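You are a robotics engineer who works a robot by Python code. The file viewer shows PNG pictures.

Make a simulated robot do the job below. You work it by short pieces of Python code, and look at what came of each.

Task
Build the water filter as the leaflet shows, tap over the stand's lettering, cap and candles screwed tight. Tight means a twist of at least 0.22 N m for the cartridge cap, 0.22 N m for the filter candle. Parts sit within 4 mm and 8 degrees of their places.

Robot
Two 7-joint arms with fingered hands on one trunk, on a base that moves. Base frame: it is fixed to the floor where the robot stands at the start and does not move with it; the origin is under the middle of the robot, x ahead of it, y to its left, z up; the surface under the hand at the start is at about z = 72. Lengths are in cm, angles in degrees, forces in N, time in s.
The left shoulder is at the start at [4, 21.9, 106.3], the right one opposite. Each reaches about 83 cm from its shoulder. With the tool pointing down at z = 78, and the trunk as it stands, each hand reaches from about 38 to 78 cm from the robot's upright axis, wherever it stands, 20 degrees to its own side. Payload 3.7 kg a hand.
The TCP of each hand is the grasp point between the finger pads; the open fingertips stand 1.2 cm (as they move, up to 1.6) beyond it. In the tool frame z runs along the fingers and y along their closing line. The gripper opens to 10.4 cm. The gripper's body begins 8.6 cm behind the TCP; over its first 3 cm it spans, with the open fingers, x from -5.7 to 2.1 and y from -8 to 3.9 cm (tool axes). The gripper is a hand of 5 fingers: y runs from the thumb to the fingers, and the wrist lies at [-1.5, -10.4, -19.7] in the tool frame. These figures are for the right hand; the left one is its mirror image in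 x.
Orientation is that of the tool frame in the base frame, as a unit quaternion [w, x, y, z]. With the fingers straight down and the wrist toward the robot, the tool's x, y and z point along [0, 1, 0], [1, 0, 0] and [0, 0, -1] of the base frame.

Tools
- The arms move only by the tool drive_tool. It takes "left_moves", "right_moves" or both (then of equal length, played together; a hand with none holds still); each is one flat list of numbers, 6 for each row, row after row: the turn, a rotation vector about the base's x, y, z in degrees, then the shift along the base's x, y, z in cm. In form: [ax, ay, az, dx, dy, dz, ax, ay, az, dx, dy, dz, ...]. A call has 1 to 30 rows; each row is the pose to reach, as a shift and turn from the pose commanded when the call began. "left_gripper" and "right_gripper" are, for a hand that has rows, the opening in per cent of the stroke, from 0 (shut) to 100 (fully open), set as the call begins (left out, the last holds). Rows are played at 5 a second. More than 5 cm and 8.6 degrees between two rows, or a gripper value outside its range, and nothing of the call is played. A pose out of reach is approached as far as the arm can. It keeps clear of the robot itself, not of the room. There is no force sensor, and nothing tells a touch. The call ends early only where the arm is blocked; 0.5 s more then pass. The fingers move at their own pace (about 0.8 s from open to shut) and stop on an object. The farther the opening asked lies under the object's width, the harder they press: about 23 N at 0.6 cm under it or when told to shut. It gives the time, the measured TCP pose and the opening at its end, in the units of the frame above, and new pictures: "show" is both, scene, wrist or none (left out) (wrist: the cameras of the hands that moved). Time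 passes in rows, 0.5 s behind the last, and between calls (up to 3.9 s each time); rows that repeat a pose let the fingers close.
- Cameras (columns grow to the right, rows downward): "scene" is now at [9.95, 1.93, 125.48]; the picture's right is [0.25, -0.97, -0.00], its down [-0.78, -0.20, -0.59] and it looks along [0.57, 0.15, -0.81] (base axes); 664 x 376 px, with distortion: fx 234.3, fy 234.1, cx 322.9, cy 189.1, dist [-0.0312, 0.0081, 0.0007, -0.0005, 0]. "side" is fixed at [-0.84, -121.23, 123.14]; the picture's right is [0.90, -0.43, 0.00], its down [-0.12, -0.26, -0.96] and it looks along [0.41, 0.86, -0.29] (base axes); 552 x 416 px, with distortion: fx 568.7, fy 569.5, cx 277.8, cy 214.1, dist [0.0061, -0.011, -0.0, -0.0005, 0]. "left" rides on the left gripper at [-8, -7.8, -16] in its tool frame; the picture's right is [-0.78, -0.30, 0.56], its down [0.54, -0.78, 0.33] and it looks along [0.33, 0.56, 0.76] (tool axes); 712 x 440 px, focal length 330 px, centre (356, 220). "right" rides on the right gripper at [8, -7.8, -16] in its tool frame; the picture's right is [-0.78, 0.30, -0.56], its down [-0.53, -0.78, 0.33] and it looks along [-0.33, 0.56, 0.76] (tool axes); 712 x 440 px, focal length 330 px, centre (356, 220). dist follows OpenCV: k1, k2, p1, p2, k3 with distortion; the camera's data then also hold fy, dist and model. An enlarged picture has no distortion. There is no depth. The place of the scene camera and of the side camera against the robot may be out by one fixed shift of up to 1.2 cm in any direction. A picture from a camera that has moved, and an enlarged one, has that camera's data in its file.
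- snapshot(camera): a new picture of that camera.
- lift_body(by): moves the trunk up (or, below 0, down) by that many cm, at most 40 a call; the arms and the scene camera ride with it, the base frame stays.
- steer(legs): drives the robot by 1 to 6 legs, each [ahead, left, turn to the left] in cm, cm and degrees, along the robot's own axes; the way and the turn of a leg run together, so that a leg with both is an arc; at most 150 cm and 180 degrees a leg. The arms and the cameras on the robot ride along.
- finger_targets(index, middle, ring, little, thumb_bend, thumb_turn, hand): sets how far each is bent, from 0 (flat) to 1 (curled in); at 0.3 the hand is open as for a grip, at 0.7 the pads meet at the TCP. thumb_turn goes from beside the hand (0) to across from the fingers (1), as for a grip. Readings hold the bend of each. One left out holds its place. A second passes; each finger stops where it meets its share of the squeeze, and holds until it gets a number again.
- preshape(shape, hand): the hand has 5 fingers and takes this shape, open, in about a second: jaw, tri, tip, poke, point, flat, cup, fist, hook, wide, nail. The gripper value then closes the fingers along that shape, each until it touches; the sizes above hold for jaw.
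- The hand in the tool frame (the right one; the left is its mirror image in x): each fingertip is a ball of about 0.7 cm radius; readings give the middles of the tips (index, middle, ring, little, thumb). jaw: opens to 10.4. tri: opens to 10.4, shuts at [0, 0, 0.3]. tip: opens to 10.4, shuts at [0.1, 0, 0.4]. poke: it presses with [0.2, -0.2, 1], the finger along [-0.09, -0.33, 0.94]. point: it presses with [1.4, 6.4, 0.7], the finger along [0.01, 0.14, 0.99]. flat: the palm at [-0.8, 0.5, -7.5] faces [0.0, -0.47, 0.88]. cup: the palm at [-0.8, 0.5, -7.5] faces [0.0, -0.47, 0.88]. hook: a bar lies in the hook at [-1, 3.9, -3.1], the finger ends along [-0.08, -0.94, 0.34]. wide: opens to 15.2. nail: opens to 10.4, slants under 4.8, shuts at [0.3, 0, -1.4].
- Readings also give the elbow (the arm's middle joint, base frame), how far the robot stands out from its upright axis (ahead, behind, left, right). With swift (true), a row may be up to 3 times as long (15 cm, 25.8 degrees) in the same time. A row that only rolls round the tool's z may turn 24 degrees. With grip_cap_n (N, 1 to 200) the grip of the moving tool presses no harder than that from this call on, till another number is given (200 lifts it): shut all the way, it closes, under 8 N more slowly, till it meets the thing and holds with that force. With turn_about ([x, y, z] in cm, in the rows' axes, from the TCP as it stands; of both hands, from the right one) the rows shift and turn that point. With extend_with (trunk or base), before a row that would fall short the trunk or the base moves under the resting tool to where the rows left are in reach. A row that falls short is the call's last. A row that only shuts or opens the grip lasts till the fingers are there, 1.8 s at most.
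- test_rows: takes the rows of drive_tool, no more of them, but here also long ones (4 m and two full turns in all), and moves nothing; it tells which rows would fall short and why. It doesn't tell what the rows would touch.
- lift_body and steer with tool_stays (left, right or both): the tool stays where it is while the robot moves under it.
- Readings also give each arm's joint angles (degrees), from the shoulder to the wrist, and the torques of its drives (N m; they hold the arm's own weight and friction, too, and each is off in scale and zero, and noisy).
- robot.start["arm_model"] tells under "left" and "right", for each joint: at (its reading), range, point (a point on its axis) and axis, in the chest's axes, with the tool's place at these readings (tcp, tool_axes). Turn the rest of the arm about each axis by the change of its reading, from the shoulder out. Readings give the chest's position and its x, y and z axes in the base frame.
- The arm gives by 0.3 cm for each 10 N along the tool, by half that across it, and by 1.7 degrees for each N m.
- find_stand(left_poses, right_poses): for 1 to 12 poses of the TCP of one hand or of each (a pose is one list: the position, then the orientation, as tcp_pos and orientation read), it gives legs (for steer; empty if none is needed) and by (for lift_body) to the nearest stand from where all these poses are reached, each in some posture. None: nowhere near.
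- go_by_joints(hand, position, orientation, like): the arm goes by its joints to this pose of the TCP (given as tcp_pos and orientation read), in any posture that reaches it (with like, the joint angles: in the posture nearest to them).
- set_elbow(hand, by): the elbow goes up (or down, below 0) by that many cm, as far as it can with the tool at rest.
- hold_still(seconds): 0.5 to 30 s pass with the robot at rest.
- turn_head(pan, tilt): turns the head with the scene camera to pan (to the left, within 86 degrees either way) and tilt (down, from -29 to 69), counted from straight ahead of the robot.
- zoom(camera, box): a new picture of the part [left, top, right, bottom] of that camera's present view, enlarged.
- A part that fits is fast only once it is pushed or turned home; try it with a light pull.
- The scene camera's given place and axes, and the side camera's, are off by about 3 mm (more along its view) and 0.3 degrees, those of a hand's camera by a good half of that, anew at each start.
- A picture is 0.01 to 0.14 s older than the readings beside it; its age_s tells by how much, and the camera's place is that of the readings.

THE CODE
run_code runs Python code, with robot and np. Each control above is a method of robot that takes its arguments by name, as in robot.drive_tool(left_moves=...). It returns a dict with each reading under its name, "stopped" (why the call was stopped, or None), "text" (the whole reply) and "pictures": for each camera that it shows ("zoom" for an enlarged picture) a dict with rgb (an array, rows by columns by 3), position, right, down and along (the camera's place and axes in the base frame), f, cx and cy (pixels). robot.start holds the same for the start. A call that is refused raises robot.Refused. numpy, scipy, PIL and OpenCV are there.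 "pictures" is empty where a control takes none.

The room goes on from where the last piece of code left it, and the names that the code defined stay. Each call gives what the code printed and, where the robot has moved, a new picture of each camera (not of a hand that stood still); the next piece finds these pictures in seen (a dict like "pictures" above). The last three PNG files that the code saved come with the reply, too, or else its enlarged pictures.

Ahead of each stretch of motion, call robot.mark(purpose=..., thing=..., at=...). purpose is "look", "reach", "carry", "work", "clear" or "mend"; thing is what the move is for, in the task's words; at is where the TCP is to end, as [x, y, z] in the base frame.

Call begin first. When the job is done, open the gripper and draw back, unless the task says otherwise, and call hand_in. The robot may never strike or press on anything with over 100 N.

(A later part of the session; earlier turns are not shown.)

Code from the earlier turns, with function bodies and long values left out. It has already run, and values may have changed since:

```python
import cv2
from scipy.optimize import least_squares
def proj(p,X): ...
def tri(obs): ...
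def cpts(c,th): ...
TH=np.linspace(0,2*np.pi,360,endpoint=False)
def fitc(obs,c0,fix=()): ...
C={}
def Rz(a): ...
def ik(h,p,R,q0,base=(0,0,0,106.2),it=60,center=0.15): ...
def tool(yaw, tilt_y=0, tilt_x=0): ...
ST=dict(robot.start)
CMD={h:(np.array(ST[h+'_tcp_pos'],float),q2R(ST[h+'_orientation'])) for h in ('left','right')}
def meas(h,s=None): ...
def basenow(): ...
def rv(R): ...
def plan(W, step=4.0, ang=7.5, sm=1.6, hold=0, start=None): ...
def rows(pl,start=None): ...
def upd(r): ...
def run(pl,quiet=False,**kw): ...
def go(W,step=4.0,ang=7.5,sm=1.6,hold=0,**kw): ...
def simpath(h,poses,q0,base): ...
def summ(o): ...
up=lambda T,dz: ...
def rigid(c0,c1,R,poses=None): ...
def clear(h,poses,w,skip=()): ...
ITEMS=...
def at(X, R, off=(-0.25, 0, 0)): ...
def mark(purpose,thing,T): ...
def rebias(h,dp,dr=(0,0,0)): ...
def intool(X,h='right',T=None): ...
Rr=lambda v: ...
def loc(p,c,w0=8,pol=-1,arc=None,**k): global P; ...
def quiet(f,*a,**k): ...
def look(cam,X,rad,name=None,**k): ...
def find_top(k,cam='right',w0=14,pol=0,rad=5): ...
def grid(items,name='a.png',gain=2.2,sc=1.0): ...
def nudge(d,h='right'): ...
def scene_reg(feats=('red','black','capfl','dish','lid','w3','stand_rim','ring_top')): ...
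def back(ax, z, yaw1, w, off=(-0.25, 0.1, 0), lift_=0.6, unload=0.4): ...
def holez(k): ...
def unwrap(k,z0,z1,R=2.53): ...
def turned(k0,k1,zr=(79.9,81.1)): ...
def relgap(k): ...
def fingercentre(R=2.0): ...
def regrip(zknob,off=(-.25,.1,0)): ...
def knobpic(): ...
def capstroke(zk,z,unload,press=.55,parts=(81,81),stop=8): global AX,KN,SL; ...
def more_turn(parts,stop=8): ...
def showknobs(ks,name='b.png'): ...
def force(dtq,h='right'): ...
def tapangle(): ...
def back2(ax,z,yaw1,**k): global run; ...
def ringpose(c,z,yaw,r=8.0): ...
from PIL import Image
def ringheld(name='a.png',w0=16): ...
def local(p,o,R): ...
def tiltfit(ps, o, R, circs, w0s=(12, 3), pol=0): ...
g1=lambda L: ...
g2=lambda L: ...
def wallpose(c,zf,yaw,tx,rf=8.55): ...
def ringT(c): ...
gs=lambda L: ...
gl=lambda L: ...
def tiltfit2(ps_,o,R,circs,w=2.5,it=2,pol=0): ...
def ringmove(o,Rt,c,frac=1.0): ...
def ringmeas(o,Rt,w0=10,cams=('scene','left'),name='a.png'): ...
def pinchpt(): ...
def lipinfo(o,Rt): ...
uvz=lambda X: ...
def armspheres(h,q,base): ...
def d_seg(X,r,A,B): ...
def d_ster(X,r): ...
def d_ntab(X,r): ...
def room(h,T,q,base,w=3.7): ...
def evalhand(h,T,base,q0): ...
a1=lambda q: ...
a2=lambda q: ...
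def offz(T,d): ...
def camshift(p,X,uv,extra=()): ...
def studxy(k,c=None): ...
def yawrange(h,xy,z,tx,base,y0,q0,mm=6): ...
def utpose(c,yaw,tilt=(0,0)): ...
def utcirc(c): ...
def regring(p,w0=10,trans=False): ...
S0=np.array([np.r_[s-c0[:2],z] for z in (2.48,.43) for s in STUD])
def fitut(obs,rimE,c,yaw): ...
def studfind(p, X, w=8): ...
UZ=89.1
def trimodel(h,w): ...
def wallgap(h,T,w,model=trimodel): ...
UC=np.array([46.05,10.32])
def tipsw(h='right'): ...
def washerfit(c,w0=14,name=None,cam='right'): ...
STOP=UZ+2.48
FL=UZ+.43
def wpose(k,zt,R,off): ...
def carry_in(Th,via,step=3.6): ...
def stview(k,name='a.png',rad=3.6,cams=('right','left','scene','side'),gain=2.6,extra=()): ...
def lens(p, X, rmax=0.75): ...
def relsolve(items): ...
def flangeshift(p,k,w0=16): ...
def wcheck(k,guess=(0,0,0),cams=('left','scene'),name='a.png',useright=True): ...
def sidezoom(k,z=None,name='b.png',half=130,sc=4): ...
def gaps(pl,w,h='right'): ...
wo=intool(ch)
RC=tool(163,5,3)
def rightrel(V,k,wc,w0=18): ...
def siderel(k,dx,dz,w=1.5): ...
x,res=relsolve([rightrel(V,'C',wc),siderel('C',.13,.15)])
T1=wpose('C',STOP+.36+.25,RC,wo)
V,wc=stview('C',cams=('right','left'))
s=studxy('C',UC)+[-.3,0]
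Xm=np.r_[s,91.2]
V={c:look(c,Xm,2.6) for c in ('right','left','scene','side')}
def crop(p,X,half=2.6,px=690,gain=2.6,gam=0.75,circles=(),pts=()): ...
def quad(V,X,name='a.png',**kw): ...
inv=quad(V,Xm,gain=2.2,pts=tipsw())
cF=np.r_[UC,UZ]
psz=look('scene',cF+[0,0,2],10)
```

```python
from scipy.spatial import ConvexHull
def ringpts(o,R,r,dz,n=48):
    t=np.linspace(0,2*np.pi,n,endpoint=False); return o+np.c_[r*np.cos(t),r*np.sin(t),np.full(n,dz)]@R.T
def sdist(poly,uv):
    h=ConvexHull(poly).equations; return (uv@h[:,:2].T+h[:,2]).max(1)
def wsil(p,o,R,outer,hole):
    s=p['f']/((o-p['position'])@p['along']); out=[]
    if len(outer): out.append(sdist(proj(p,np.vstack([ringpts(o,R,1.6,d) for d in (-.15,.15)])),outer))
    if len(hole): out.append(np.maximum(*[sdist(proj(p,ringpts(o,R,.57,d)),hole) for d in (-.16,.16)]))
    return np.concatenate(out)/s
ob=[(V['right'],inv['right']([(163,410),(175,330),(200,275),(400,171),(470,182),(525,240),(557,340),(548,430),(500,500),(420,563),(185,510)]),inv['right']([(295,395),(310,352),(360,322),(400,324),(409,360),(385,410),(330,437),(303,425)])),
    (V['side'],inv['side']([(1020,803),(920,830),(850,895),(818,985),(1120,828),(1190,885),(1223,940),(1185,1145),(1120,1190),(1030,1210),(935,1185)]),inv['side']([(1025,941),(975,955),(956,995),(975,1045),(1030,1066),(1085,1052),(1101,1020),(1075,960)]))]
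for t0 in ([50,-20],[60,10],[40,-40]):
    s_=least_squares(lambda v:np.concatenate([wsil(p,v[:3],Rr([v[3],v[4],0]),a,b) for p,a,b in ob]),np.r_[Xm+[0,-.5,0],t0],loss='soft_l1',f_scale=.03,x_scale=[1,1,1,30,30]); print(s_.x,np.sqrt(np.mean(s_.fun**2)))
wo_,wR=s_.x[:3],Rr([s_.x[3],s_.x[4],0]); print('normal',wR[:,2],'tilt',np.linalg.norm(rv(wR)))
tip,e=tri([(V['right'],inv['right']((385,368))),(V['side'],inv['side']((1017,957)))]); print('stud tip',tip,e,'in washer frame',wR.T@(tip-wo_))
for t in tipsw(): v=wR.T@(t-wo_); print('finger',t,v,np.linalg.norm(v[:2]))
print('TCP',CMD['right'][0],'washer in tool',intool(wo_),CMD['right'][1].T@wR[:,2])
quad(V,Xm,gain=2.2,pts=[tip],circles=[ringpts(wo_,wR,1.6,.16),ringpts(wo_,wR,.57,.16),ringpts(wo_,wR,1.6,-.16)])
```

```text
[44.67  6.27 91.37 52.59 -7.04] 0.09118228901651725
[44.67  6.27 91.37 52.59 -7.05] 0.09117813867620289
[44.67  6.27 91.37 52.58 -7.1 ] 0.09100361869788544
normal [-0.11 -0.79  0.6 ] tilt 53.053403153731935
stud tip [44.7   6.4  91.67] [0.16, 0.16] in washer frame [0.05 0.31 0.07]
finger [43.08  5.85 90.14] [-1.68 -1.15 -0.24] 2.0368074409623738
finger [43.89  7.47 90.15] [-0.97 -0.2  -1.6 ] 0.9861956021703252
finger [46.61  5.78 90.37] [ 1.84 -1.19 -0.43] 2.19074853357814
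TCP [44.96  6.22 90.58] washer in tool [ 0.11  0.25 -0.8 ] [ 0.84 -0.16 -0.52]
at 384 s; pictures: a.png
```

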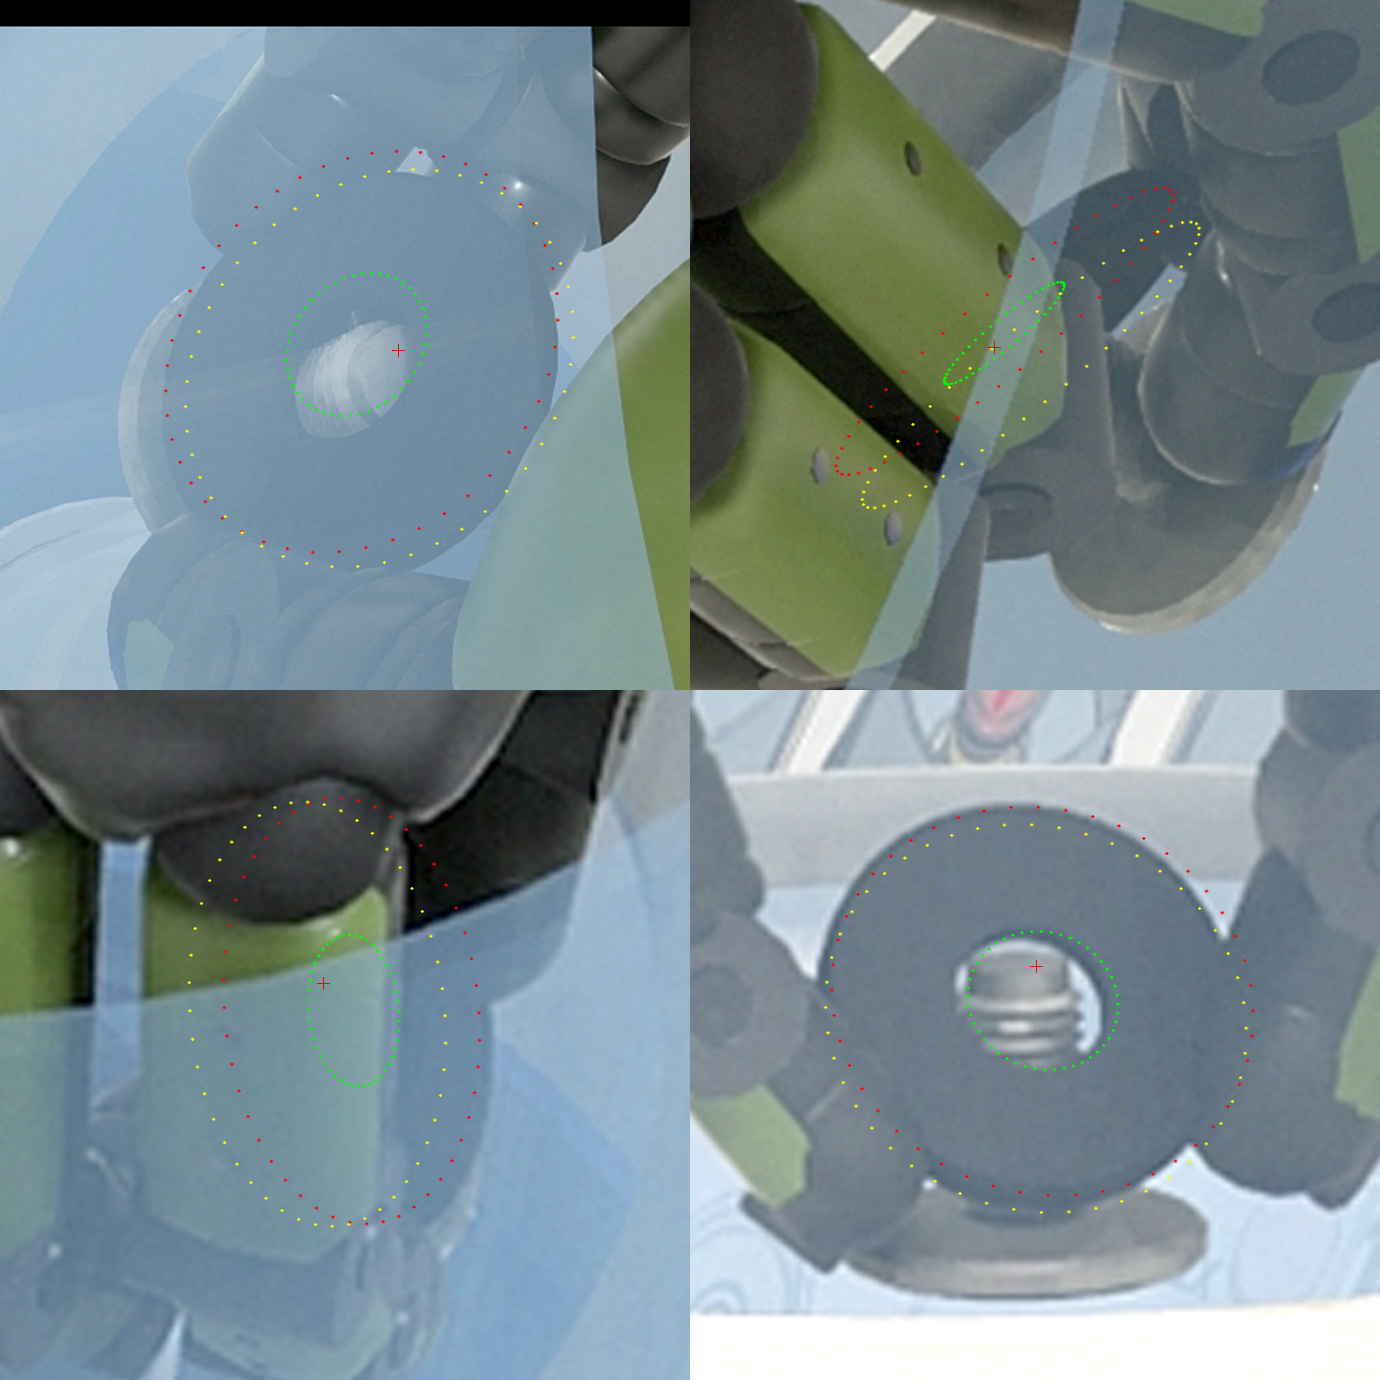

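```python
Tm=meas('right'); print(Tm[0]-CMD['right'][0])
pr2=dict(V['right']); pr2['position']=V['right']['position']+np.array([-.16,-.18,.18])
# stud from its flange and tip
for c,p in (('right',pr2),('left',V['left']),('side',V['side'])):
    c0_=np.r_[studxy('C',UC)+[-.3,.15],FL-.08,1.42]; e=quiet(loc,p,c0_,w0=14,pol=-1); print(c,fitc([(p,e)],c0_,fix=(2,3)),len(e))
ob2=[(pr2,ob[0][1],ob[0][2]),ob[1],(V['left'],inv['left']([(1020,232),(1075,195),(1130,172),(1165,170),(1112,330),(1168,265)]),np.zeros((0,2))),(V['scene'],inv['scene']([(492,1010),(492,1080),(470,1160),(430,1220)]),np.zeros((0,2)))]
s_=least_squares(lambda v:np.concatenate([wsil(p,v[:3],Rr([v[3],v[4],0]),a,b) for p,a,b in ob2]),np.r_[wo_,52,-7],loss='soft_l1',f_scale=.03,x_scale=[1,1,1,30,30]); print(s_.x,np.sqrt(np.mean(s_.fun**2)),s_.fun[-10:].round(2))
wo_,wR=s_.x[:3],Rr([s_.x[3],s_.x[4],0])
tip,e=tri([(pr2,inv['right']((392,366))),(V['side'],inv['side']((1017,957)))]); print('stud tip',tip,e,'in washer frame',wR.T@(tip-wo_))
UC=np.array([45.77,10.45]); B=basenow(); q0=np.array(ST['right_joint angles'])
axw=rv(wR)/np.linalg.norm(rv(wR)); side_=np.cross([0,0,1],axw)
for al in (20,25,30,35):
    out=[]
    for psi in range(-60,31,10):
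        for be in (-15,-8,0,8,15):
            R=Rz(psi)@Rr(side_*be)@Rr(-axw*al); T=rigid(wo_,np.r_[tip[:2],91.5],R,{'right':Tm})['right']
            g=wallgap('right',T,2.4)[0]
            if g>.3:
                q,e,m,el=ik('right',*T,q0,B,it=40); tl=np.degrees(np.arccos((R@wR)[2,2]))
                if e<.2: out.append((round(float(g),1),int(m),psi,be,int(tl)))
    print(al,sorted(out,key=lambda o:-min(o[0],o[1]/8))[:10])
Image.new('RGB',(8,8)).save('n.png')
```

```text
[-0.16 -0.18  0.18]
right (array([44.68,  6.41, 89.45,  1.42]), 0.17) 9
left (array([44.46,  6.16, 89.45,  1.42]), 0.39) 6
side (array([43.78,  5.19, 89.45,  1.42]), 0.5) 15
[44.57  6.1  91.42 54.53 -7.31] 0.044113462491050914 [ 0.01  0.01 -0.02 -0.03  0.04  0.02  0.    0.01 -0.01  0.01]
stud tip [44.57  6.27 91.75] [0.07, 0.07] in washer frame [0.02 0.36 0.06]
20 [(1.9, 10, -20, -15, 37), (2.2, 9, -10, -15, 37), (1.1, 13, -30, -15, 37), (1.5, 8, 0, -15, 37), (0.9, 8, -20, -8, 35), (0.9, 7, 10, -15, 37), (1.6, 5, -10, -8, 35), (1.8, 4, 0, -8, 35), (0.4, 16, -40, -15, 37), (1.3, 3, 10, -8, 35)]
25 [(1.3, 5, -20, -15, 33), (0.6, 7, -30, -15, 33), (1.9, 3, -10, -15, 33), (1.8, 3, 0, -15, 33), (1.1, 3, 10, -15, 33), (0.5, 3, 20, -15, 33), (0.4, 0, -20, -8, 30), (0.5, 0, 30, -8, 30)]
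30 [(0.6, 0, 20, -15, 28)]
35 []
at 384 s; pictures: n.png
```

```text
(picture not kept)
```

```python
wt=Tm[1].T@(wo_-Tm[0]); wn=Tm[1].T@wR[:,2]; print('washer in tool',wt,wn)
STA={'A':134.5,'B':13.9,'C':-105.6}
cand=[]
for ty in (25,30,35,40,45):
    for tx in range(-25,26,5):
        tl=np.degrees(np.arccos((tool(0,ty,tx)@wn)[2]))
        if tl>31: continue
        best=max((wallgap('right',at(np.r_[studxy('C',UC),91.3],tool(y,ty,tx),wt),2.6)[0],y) for y in range(110,230,5))
        if best[0]>-.3: cand.append((ty,tx,round(tl),round(float(best[0]),1),best[1])); 
for c in cand:
    ty,tx,tl,g,y=c; out=[]
    for k,yy,q0_ in (('C',y,q0),('B',y+119.5-360,np.array([80,-18,-102,59,57,-101,129.]))):
        T=at(np.r_[studxy(k,UC),91.3],tool(yy,ty,tx),wt); q,e,m,el=ik('right',*T,q0_,B,it=60); out.append('%s yaw %d e %.1f m %d'%(k,yy,e,m))
    print(c,wallgap('right',at(np.r_[studxy('C',UC),91.3],tool(y,ty,tx),wt),2.6)[1].round(1),out)
Image.new('RGB',(8,8)).save('n.png')
```

```text
washer in tool [ 0.06  0.2  -0.67] [ 0.85 -0.16 -0.5 ]
(30, 0, 31, -0.1, 200) [ -4.   -5.9 -14.    1. ] ['C yaw 200 e 4.0 m 0', 'B yaw -40 e 0.0 m 17']
(30, 5, 30, 0.3, 190) [ -3.7  -6.9 -13.2   1. ] ['C yaw 190 e 3.2 m 2', 'B yaw -50 e 0.0 m 13']
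(30, 10, 29, 0.6, 185) [ -4.   -5.9 -14.    1. ] ['C yaw 185 e 2.1 m 0', 'B yaw -55 e 0.0 m 13']
(30, 15, 28, 0.9, 175) [ -4.   -5.9 -14.    1. ] ['C yaw 175 e 1.5 m 0', 'B yaw -65 e 0.0 m 11']
(30, 20, 28, 1.1, 170) [ -4.   -5.9 -14.    1. ] ['C yaw 170 e 1.1 m 0', 'B yaw -70 e 0.0 m 11']
(30, 25, 29, 1.1, 165) [ -4.   -5.9 -14.    1. ] ['C yaw 165 e 1.1 m 2', 'B yaw -75 e 0.0 m 12']
(35, 10, 24, -0.2, 180) [ -4.   -5.9 -14.    1. ] ['C yaw 180 e 3.4 m 0', 'B yaw -60 e 0.0 m 14']
(35, 15, 23, -0.1, 175) [ -4.   -5.9 -14.    1. ] ['C yaw 175 e 2.6 m 0', 'B yaw -65 e 0.0 m 14']
(35, 20, 23, 0.0, 170) [ -4.   -5.9 -14.    1. ] ['C yaw 170 e 2.2 m 0', 'B yaw -70 e 0.0 m 14']
(35, 25, 24, 0.1, 165) [ -4.   -5.9 -14.    1. ] ['C yaw 165 e 2.0 m 0', 'B yaw -75 e 0.0 m 13']
at 384 s; pictures: n.png
```

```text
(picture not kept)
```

```python
def NF(o,R):
    n=R[:,2]; d=np.array([0,0,-1.])+n*n[2]; d/=np.linalg.norm(d); return o+.57*d-.17*n,o-.57*d-.17*n,d
N0,F0,d0=NF(wo_,wR); rN=np.linalg.norm((N0-tip)[:2]); print(N0,F0,rN)
dC=CMD['right'][0]-Tm[0]; RCm=CMD['right'][1]@Tm[1].T
def leanpath(al,psi,be,n=7,dzF=-.08,push=0.0):
    Rf=Rz(psi)@Rr(side_*be)@Rr(-axw*al); out=[]
    for t in np.arange(1,n+1)/n:
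        R=Rr(rv(Rf)*t); N,F,d=NF(np.zeros(3),R@wR); u=np.r_[d[:2],0]/np.linalg.norm(d[:2])
        o=np.r_[(tip+(rN-push*t)*u-N)[:2],F0[2]+dzF*t-F[2]]; T=rigid(wo_,o,R,{'right':Tm})['right']; out.append((T[0]+dC,RCm@T[1]))
    return out,np.degrees(np.arccos((Rf@wR)[2,2])),o,Rf@wR
for al,psi,be in [(22,-20,-10),(25,-20,-10),(25,-25,-14),(28,-20,-14),(28,-25,-18),(25,-10,-10)]:
    P_,tl,o,Rw=leanpath(al,psi,be); r=robot.test_rows(**rows({'right':P_})); mt=P_[-1][0]-dC+P_[-1][1]@np.array(ST['right_fingertips'][1])
    print(al,psi,be,'tilt %.0f gap %.1f/%.1f mid %.2f'%(tl,wallgap('right',P_[-1],2.4)[0],wallgap('right',P_[-1],3.5)[0],np.linalg.norm((mt-tip)[:2])),summ(simpath('right',P_,q0,B)),'|',r['text'].split('\n')[0][:230])
Image.new('RGB',(8,8)).save('n.png')
```

```text
[44.55  5.92 90.86] [44.64  6.57 91.79] 0.346733128294924
22 -20 -10 tilt 34 gap 0.8/0.8 mid 0.93 err 0.00 margin 5 elbow 30..45 v -20..-15 z>115 | every row is in reach
25 -20 -10 tilt 31 gap 0.4/0.4 mid 0.89 err 0.03 margin 0 elbow 20..44 v -20..-12 z>115 | every row is in reach
25 -25 -14 tilt 33 gap 0.7/0.7 mid 0.80 err 0.00 margin 4 elbow 29..45 v -20..-14 z>115 | every row is in reach
28 -20 -14 tilt 30 gap 0.5/0.5 mid 0.75 err 0.53 margin 2 elbow 25..45 v -20..-13 z>116 | every row is in reach
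28 -25 -18 tilt 32 gap 0.7/0.7 mid 0.65 err 0.00 margin 1 elbow 25..45 v -20..-13 z>116 | every row is in reach
25 -10 -10 tilt 31 gap 0.8/0.8 mid 0.89 err 0.51 margin 1 elbow 26..44 v -20..-13 z>115 | every row is in reach
at 384 s; pictures: scene, side, n.png
```

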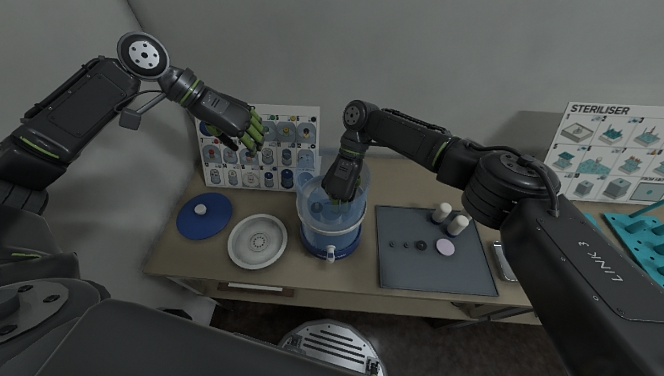

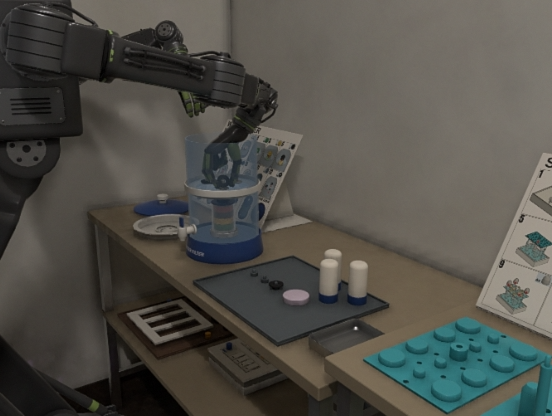

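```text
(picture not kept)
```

```python
P_,tl,o_f,Rw_f=leanpath(24,-13,-8,n=8); print(tl,wallgap('right',P_[-1],3.5)[0],summ(simpath('right',P_,q0,B)))
mark('mend','washer',P_[-1]); run({'right':P_[:4]}); print(ST['right_fingertips'])
def wlook(name='a.png',cams=('right','left','scene','side')):
    global V,inv
    T=meas('right'); o=T[0]+T[1]@wt; R=Rr(rv_between(T[1]@wn)); V={c:look(c,tip-[0,0,.4],2.6) for c in cams}
    V['right']=dict(V['right']); V['right']['position']=V['right']['position']+T[0]-CMD['right'][0]
    inv=quad(V,tip-[0,0,.4],gain=2.2,pts=[tip],circles=[ringpts(o,R,1.6,.16),ringpts(o,R,.57,.16)],name=name); return o,R
def rv_between(n):
    a=np.cross([0,0,1.],n); return a/np.linalg.norm(a)*np.degrees(np.arccos(n[2]))
o1,R1=wlook()
```

```text
31.929137395838936 0.5494845549410874 err 0.41 margin 1 elbow 24..44 v -20..-13 z>115
t 385.3 stopped None base [  1.83   1.3   -0.3  122.99]
  right tcp [44.78  6.1  91.02] err [-0.15 -0.07  0.34] rot err [ 0.03  0.05 -0.33] w 2.01 q [78, -13, -96, 39, 110, -100, -98] elb [35, -12, 117]
[[0.82, 1.74, 0.44], [-0.89, 1.26, 0.14], [-2.52, -0.51, -6.42], [-3.68, -0.53, -7.0], [0.07, -1.6, 0.14]]
at 385 s; pictures: scene, right, side, a.png
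```

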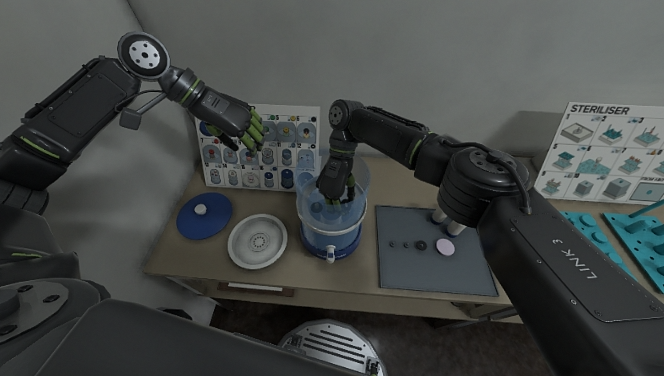

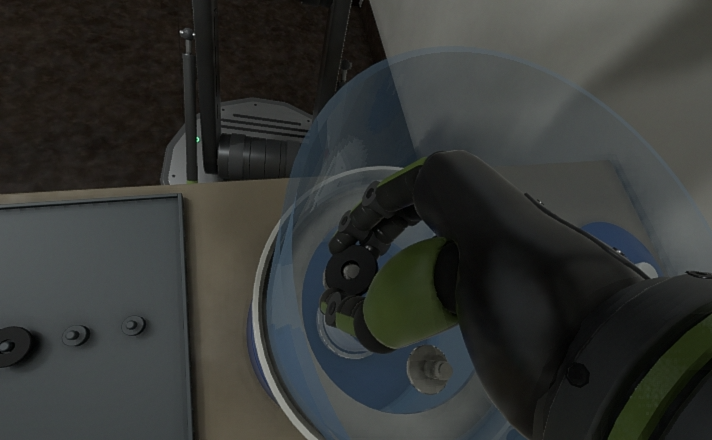

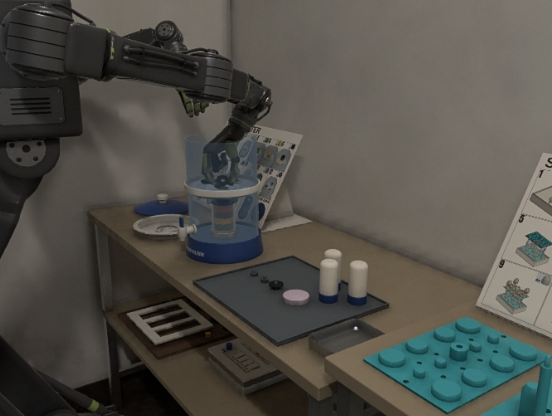

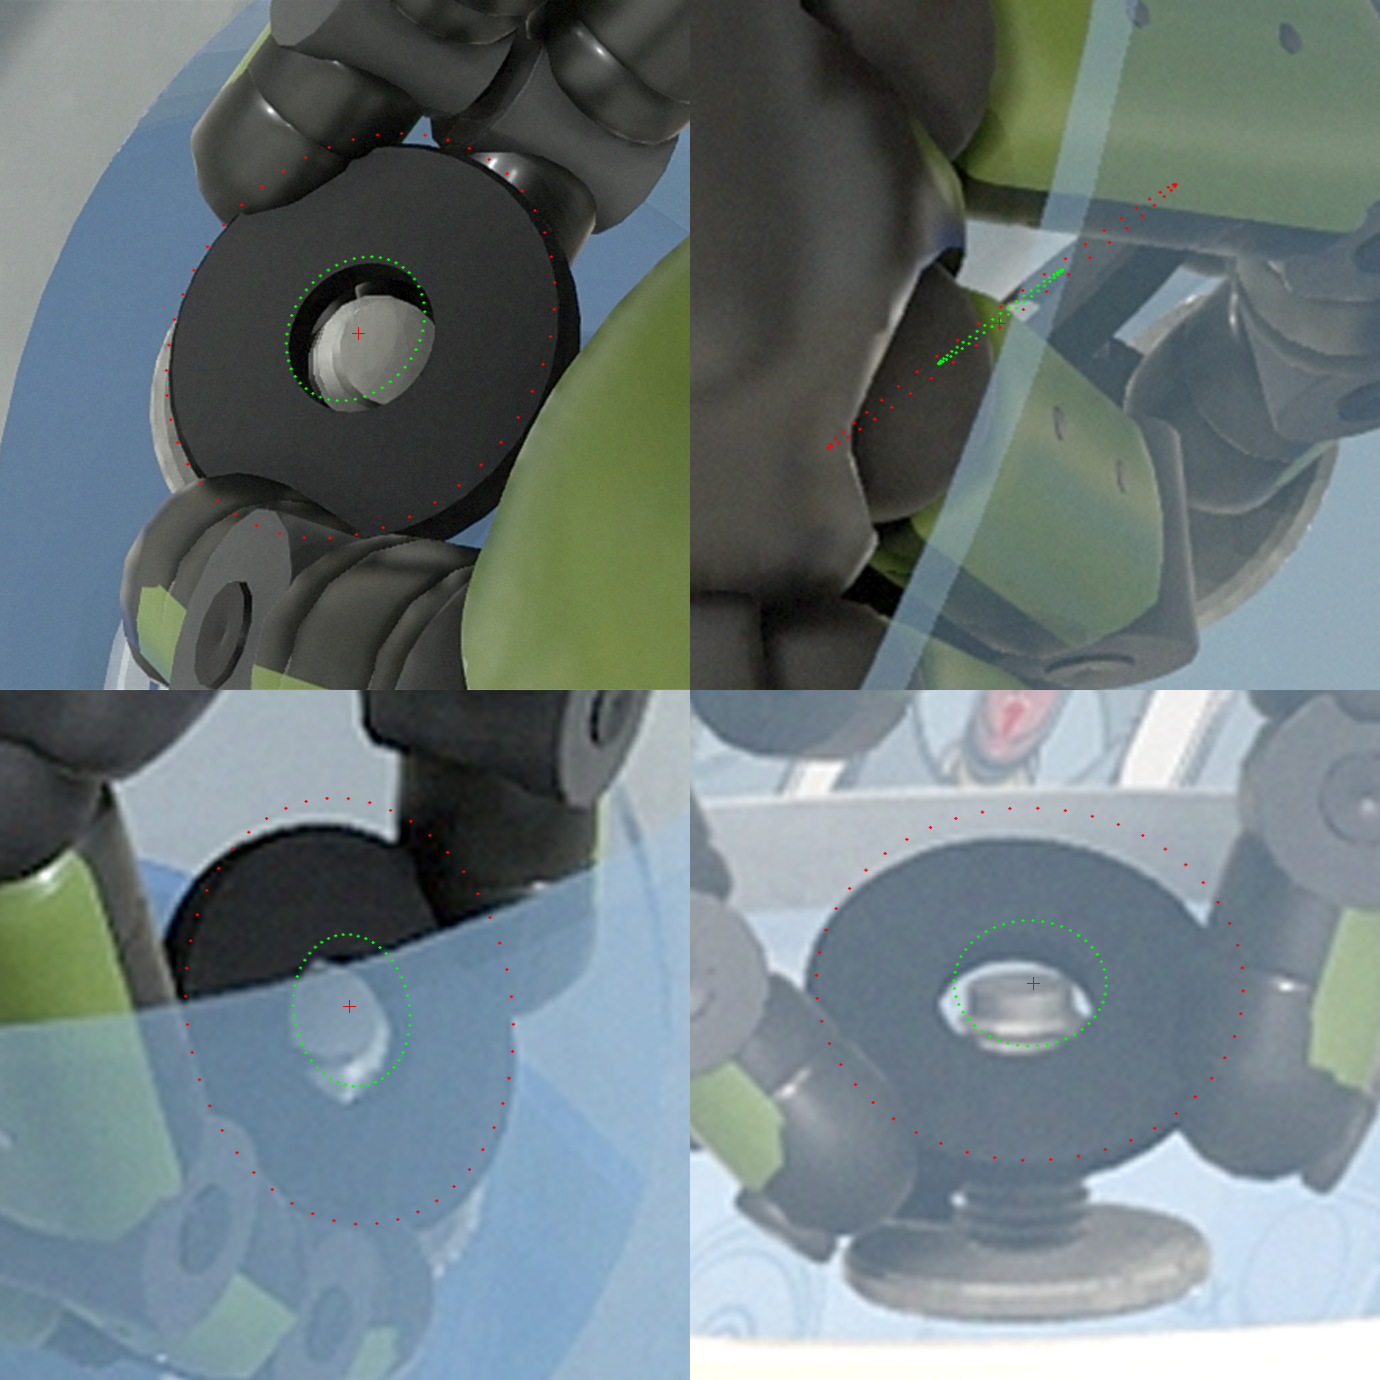

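```python
run({'right':[(p+np.array([0,0,-.15*(i+1)/4]),R) for i,(p,R) in enumerate(P_[4:])]}); print(ST['right_fingertips'])
o1,R1=wlook()
```

```text
t 386.6 stopped None base [  1.75   1.37  -0.29 122.95]
  right tcp [44.79  6.14 91.1 ] err [-0.15  0.04  0.43] rot err [ 0.58  0.12 -0.33] w 1.79 q [75, -23, -89, 21, 96, -108, -93] elb [33, -7, 116]
[[0.88, 1.42, 0.45], [-0.83, 1.09, 0.02], [-2.52, -0.51, -6.42], [-3.68, -0.53, -7.0], [0.01, -1.8, 0.3]]
at 387 s; pictures: scene, right, side, a.png
```

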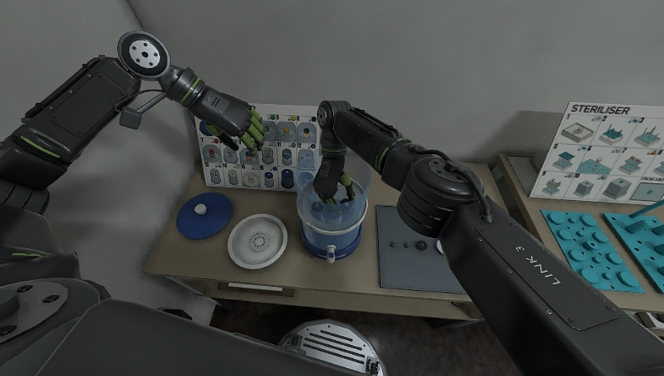

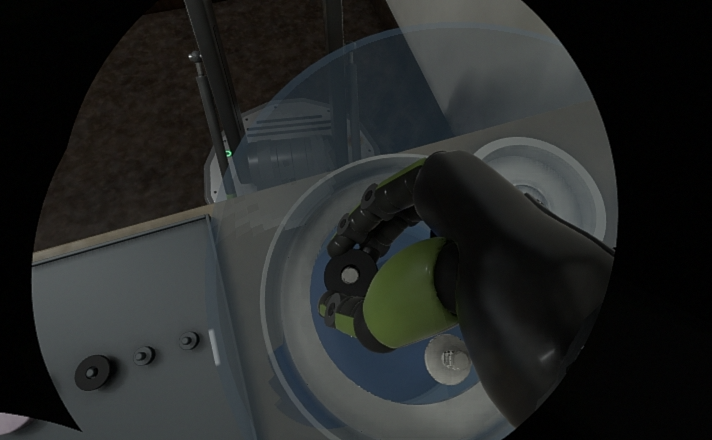

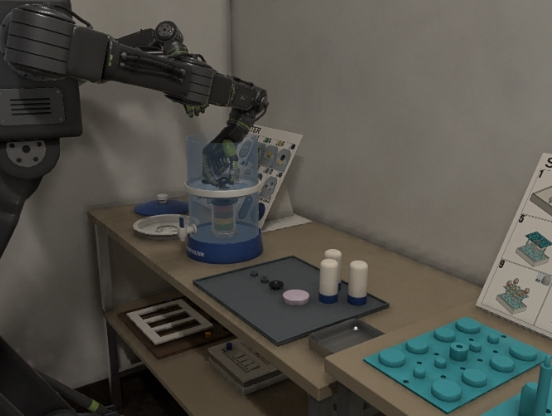

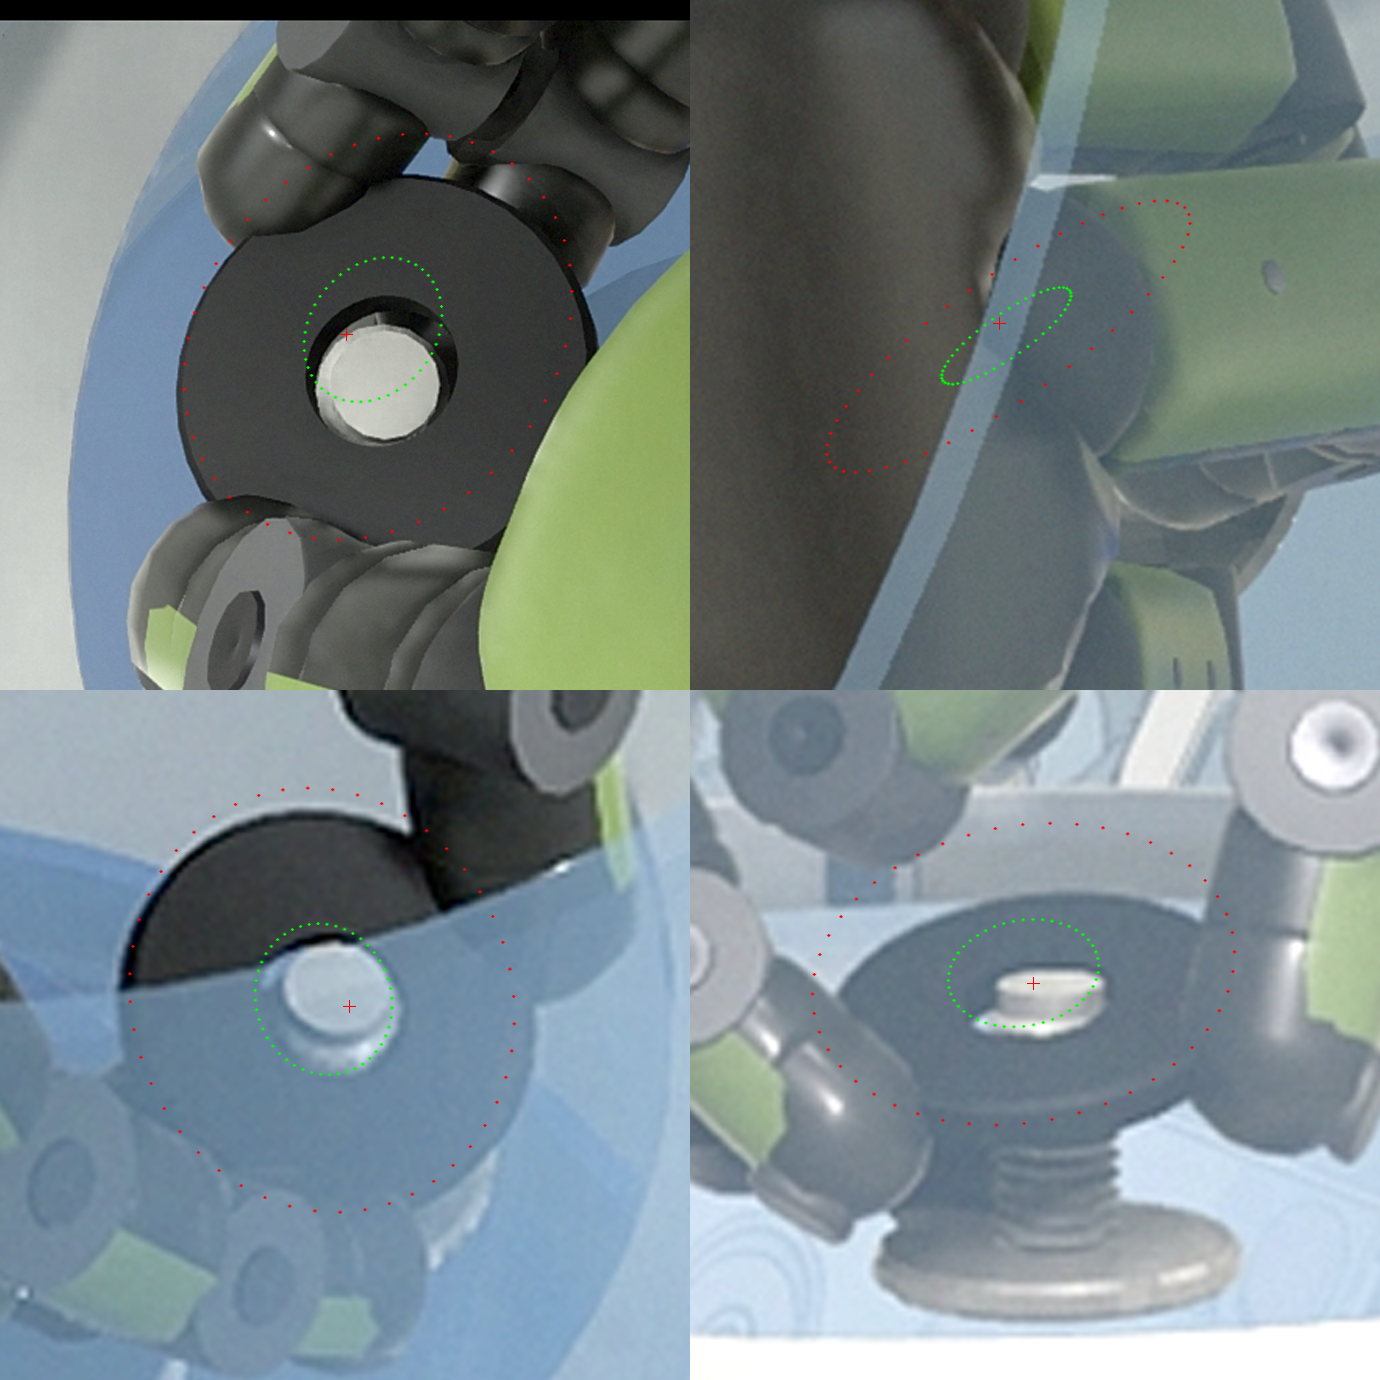

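```python
mark('clear','washer',up(CMD['right'],13))
run({'right':[CMD['right']]*2},right_gripper=39,quiet=True); print(ST['right_fingertips'],ST['right_gripper_width'])
o1,R1=wlook()
```

```text
[[0.88, 2.71, 0.36], [-0.8, 2.88, 0.34], [-2.48, -0.73, -5.73], [-3.63, -0.86, -6.26], [0.03, -2.82, 0.28]] 4.11
at 388 s; pictures: scene, right, side, a.png
```

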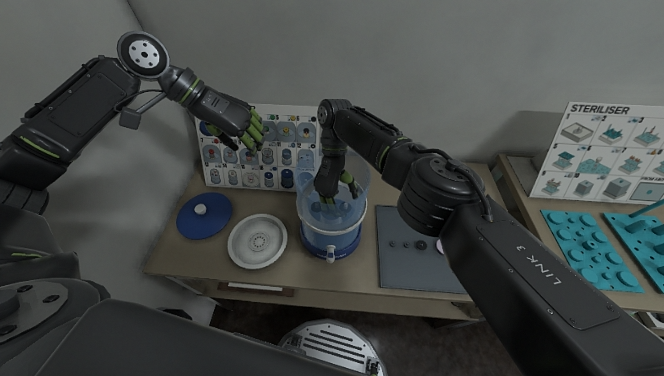

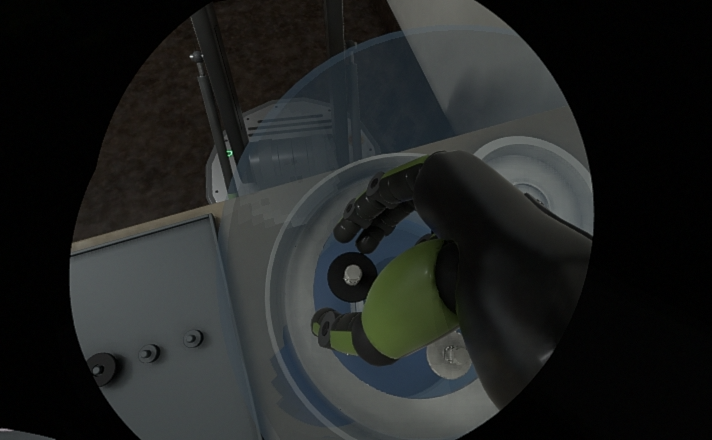

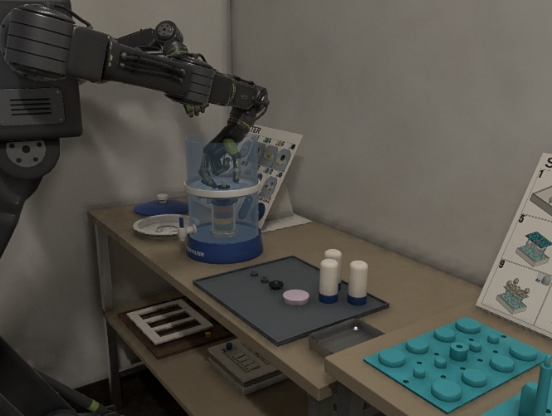

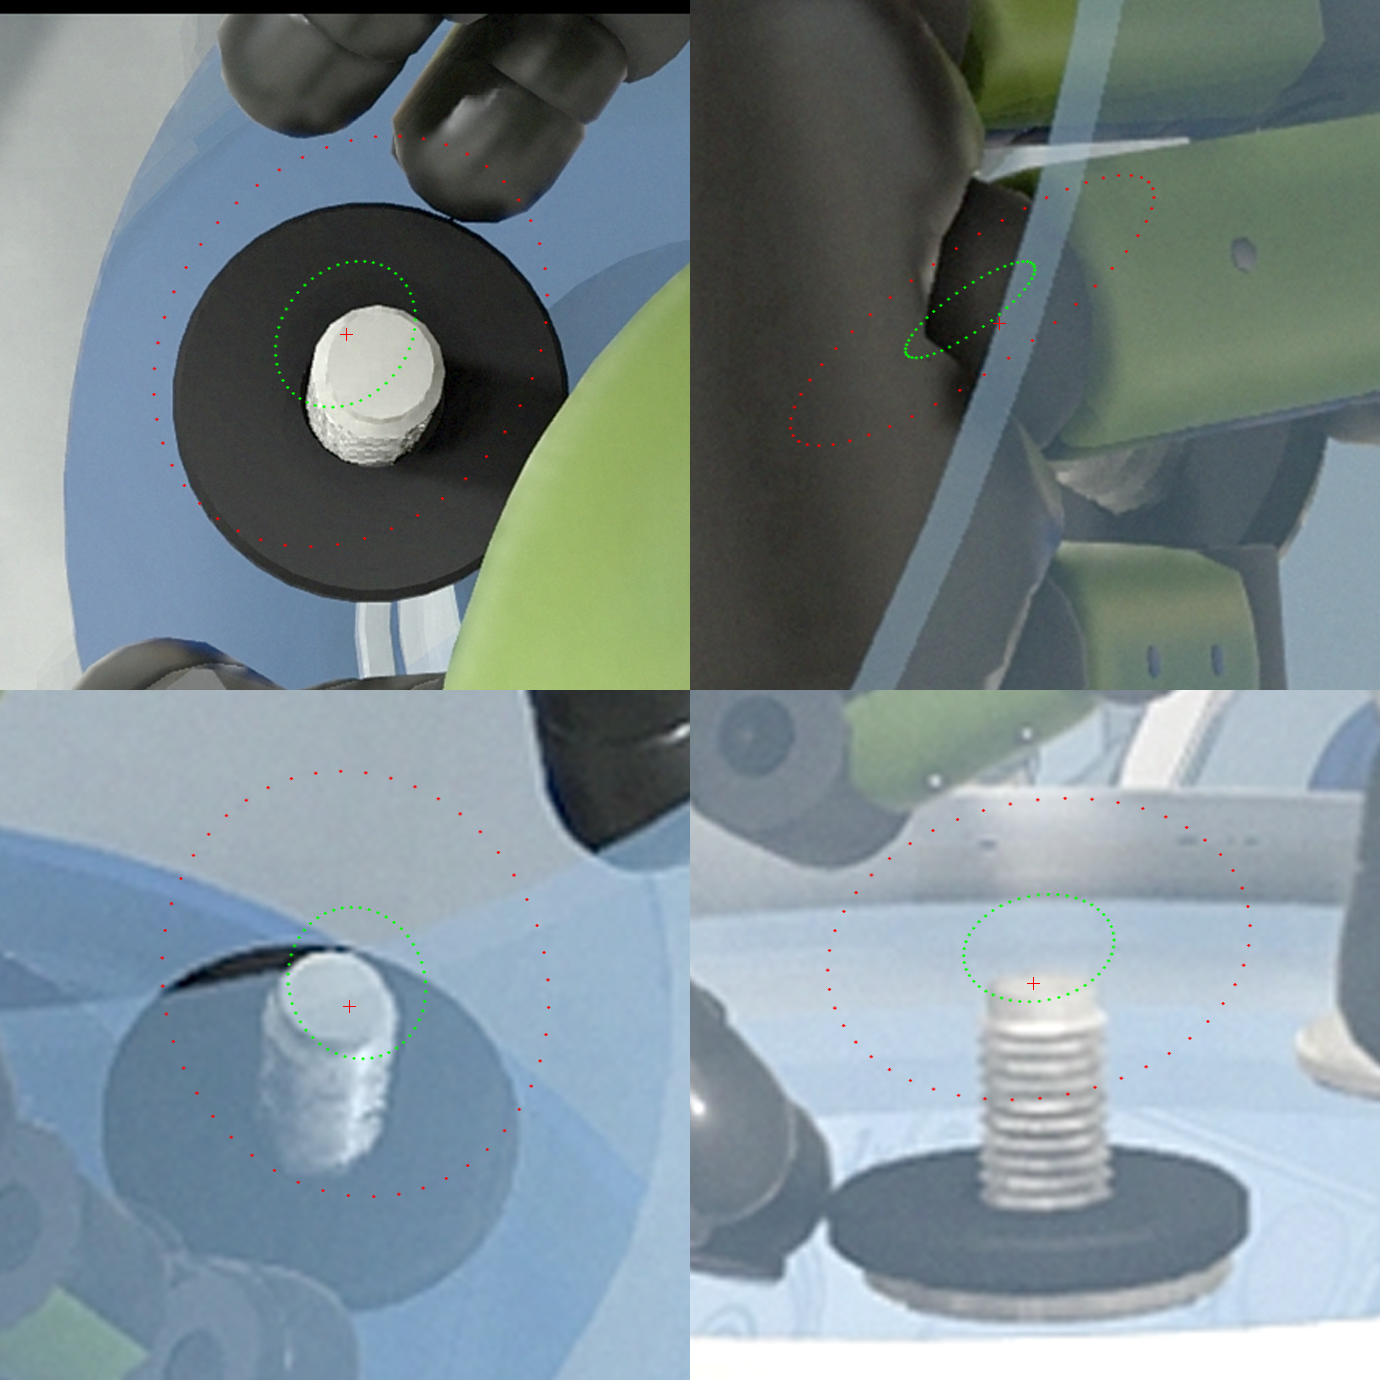

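```python
ITEMS.pop('w2'); UC=np.array([45.9,10.45]); T0=CMD['right']; sC=tip[:2]
Tw=at(np.r_[ITEMS['w3'][0],73.68],tool(35,-22,.5),(0.05,0,.37)); mark('reach','washer',Tw)
pl=plan({'right':[(T0[0]+np.array([0,.1,1.2]),P_[4][1],1.0),(np.r_[sC+[.3,.8],95.0],tool(156,10,6),2.5),(np.r_[sC+[.3,.8],104.0],tool(148,6,4)),(np.array([46,-9,104.0]),tool(105,-6,1)),(Tw[0]+np.array([0,0,16]),tool(60,-18)),up(Tw,4.5)+(3,)]},step=4)
g=gaps(pl,4.1); print(len(g),g,summ(simpath('right',pl['right'],ST['right_joint angles'],basenow()))); assert min(g)>.4 and len(g)<=30
print(clear('right',pl['right'][14:],4.1,skip=('tank',)))
run(pl)
r=robot.preshape(shape='tip',hand='right'); upd(r); print(ST['right_fingertips'])
c,pr=find_top('w3',w0=18,pol=1,rad=4)
V={c:look(c,np.r_[UC,90],7) for c in ('left','scene')}
grid([(pr,[c,C['w3']],[]),(V['left'],[],[]),(V['scene'],[],[])],sc=1.3,gain=2.2)
```

```text
23 [1.0, 1.4, 2.1, 2.1, 2.7, 2.8, 2.2, 1.7, 1.6, 2.7, 4.8, 6.7, 7.9, 8.8, 9.9, 11.3, 12.7, 13.9, 14.2, 14.1, 13.9, 13.9, 13.9] err 0.00 margin 0 elbow 21..116 v -50..-12 z>103
{}
t 393.2 stopped None base [  1.72   0.95  -0.3  122.79]
  right tcp [ 46.99 -18.48  78.54] err [-0.12 -0.2  -0.  ] rot err [ 0.22 -0.34 -0.04] w 4.19 q [38, 48, -75, 109, 10, -56, 35] elb [20, -43, 106]
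[[0.08, 5.78, 0.36], [-0.93, -0.39, -4.48], [-2.41, -0.77, -5.57], [-3.6, -0.76, -6.25], [0.01, -5.84, 0.22]]
w3 right [ 47.21 -18.11  73.87   1.6 ] d [0.05 0.24] 26 0.33
at 394 s; pictures: scene, right, side, a.png
```

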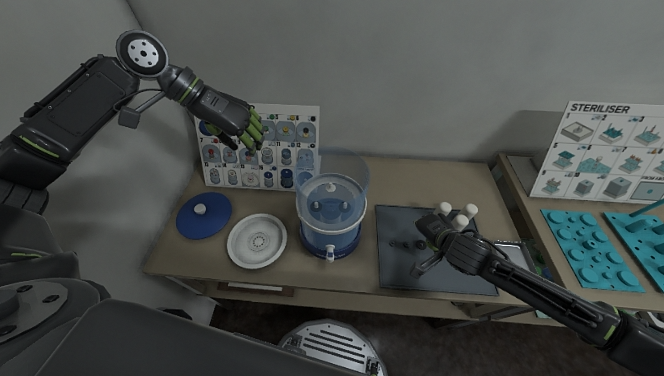

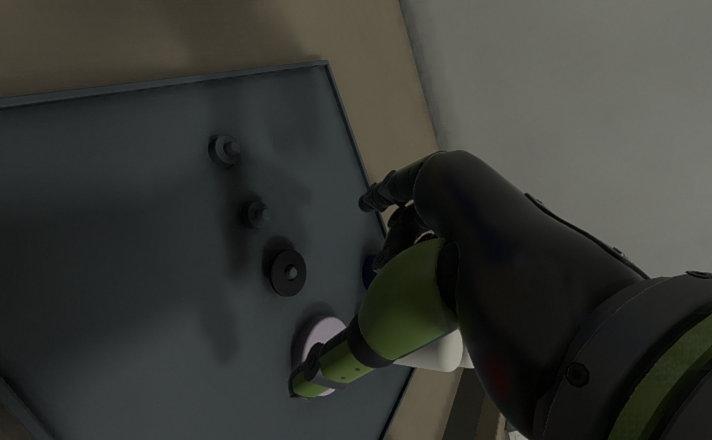

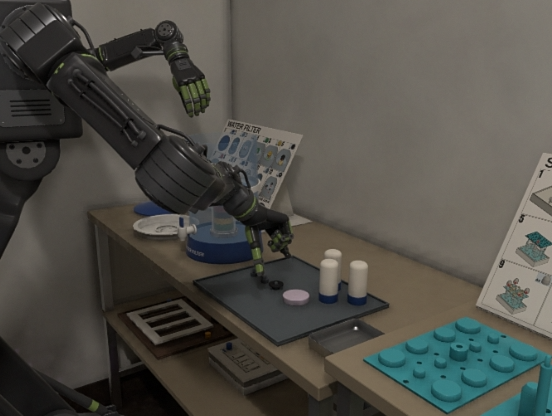

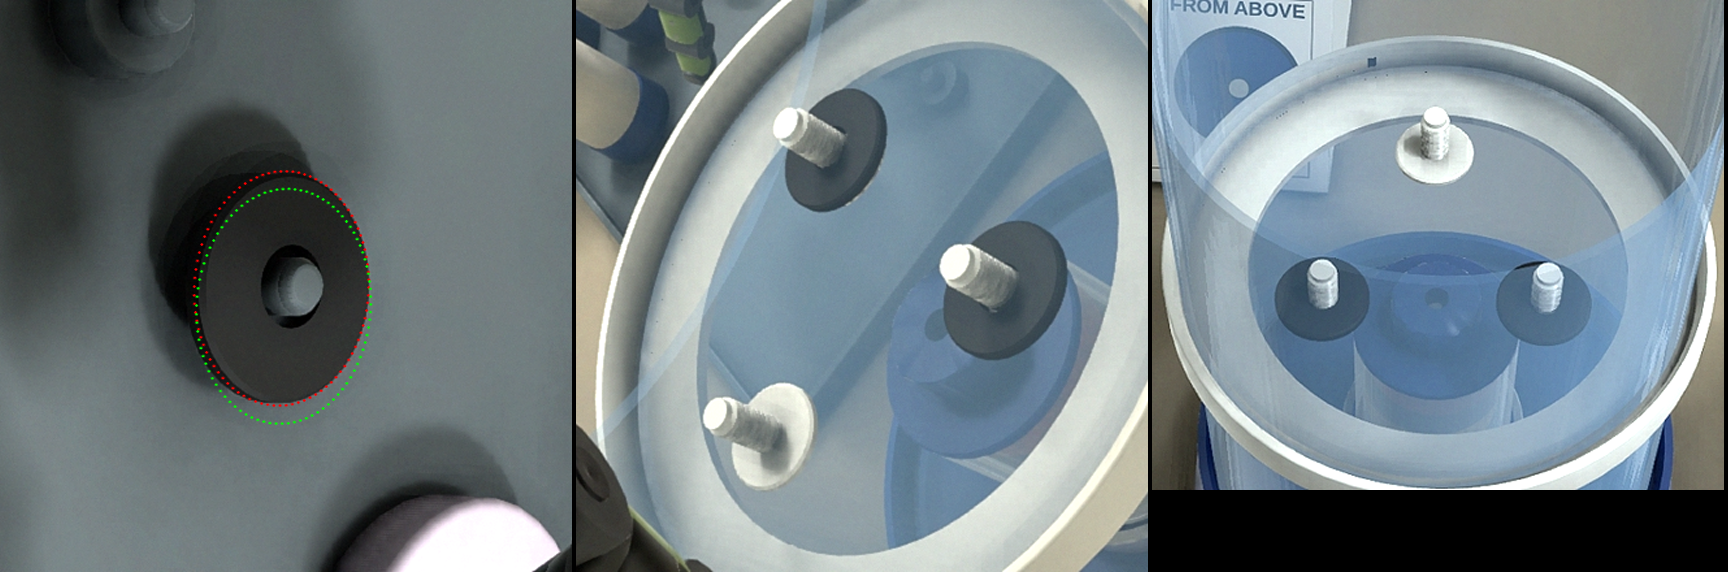

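```python
sid=scene_reg(('dish','lid','pad','stand_rim'))
def studs(ks='ABC',w0=20):
    out={}
    for k in ks:
        c=np.r_[studxy(k,UC),STOP,.40]; p=look('scene',c,3); e=quiet(loc,p,c,w0=w0//2,pol=-1); cf=fitc([(p,e)],c,fix=(2,3))[0]; out[k]=cf[:2]; print(k,cf[:2],cf[:2]-c[:2],len(e))
    return out
psz=look('scene',np.r_[UC,91],10); regring(psz)
out=[]
for k,z,r in (('A',FL+.36,1.6),('B',FL,1.42),('C',FL+.36,1.6)):
    c=np.r_[studxy(k,UC),z,r]; e=quiet(loc,psz,c,w0=8,pol=1 if r>1.5 else -1); cf,er=fitc([(psz,e)],c,fix=(2,3)); out.append(cf[:2]); print(k,cf,len(e),er)
out=np.array(out); print(out.mean(0),[round(float(np.degrees(np.arctan2(*(o-out.mean(0))[::-1]))),1) for o in out])
rebias('right',(-.08,-.24,0))
go({'right':[up(Tw,2.0)+(1.1,),Tw+(1.0,)]},sm=1.2,right_gripper=42); print(ST['right_fingertips'])
c,pr=find_top('w3',w0=14,pol=1,rad=4); print(intool(c)); pd=look('side',C['w3'],3.2)
inv=quad({'right':pr,'side':pd},C['w3'][:3],half=3.6,gain=2.5,pts=tipsw(),circles=[cpts(C['w3'],TH[::6])])
```

```text
shot s207 [ 0.07 -0.01  0.03  0.03 -0.06  0.03] rms 0.28
 ring (array([45.85, 10.41, 90.07,  9.44]), 0.21) 51
A [42.94 13.74 89.89  1.6 ] 54 0.87
B [50.16 11.53 89.53  1.42] 53 0.53
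C [44.58  6.48 89.89  1.6 ] 53 0.93
[45.89 10.58] [133.1, 12.5, -107.7]
t 396.4 stopped None base [  1.6    1.05  -0.3  122.96]
  right tcp [ 47.18 -18.14  74.36] err [0.07 0.14 0.32] rot err [ 0.1  -0.28  0.04] w 4.37 q [35, 44, -77, 101, 5, -50, 38] elb [19, -42, 104]
[[-0.05, 2.88, 0.31], [-0.91, -0.39, -4.69], [-2.45, -0.75, -5.42], [-3.62, -0.83, -6.11], [0.06, -2.97, 0.27]]
w3 right [ 46.85 -18.34  73.87   1.6 ] d [-0.31  0.02] 18 0.46
[ 0.16 -0.24  0.13]
at 396 s; pictures: scene, right, side, a.png
```

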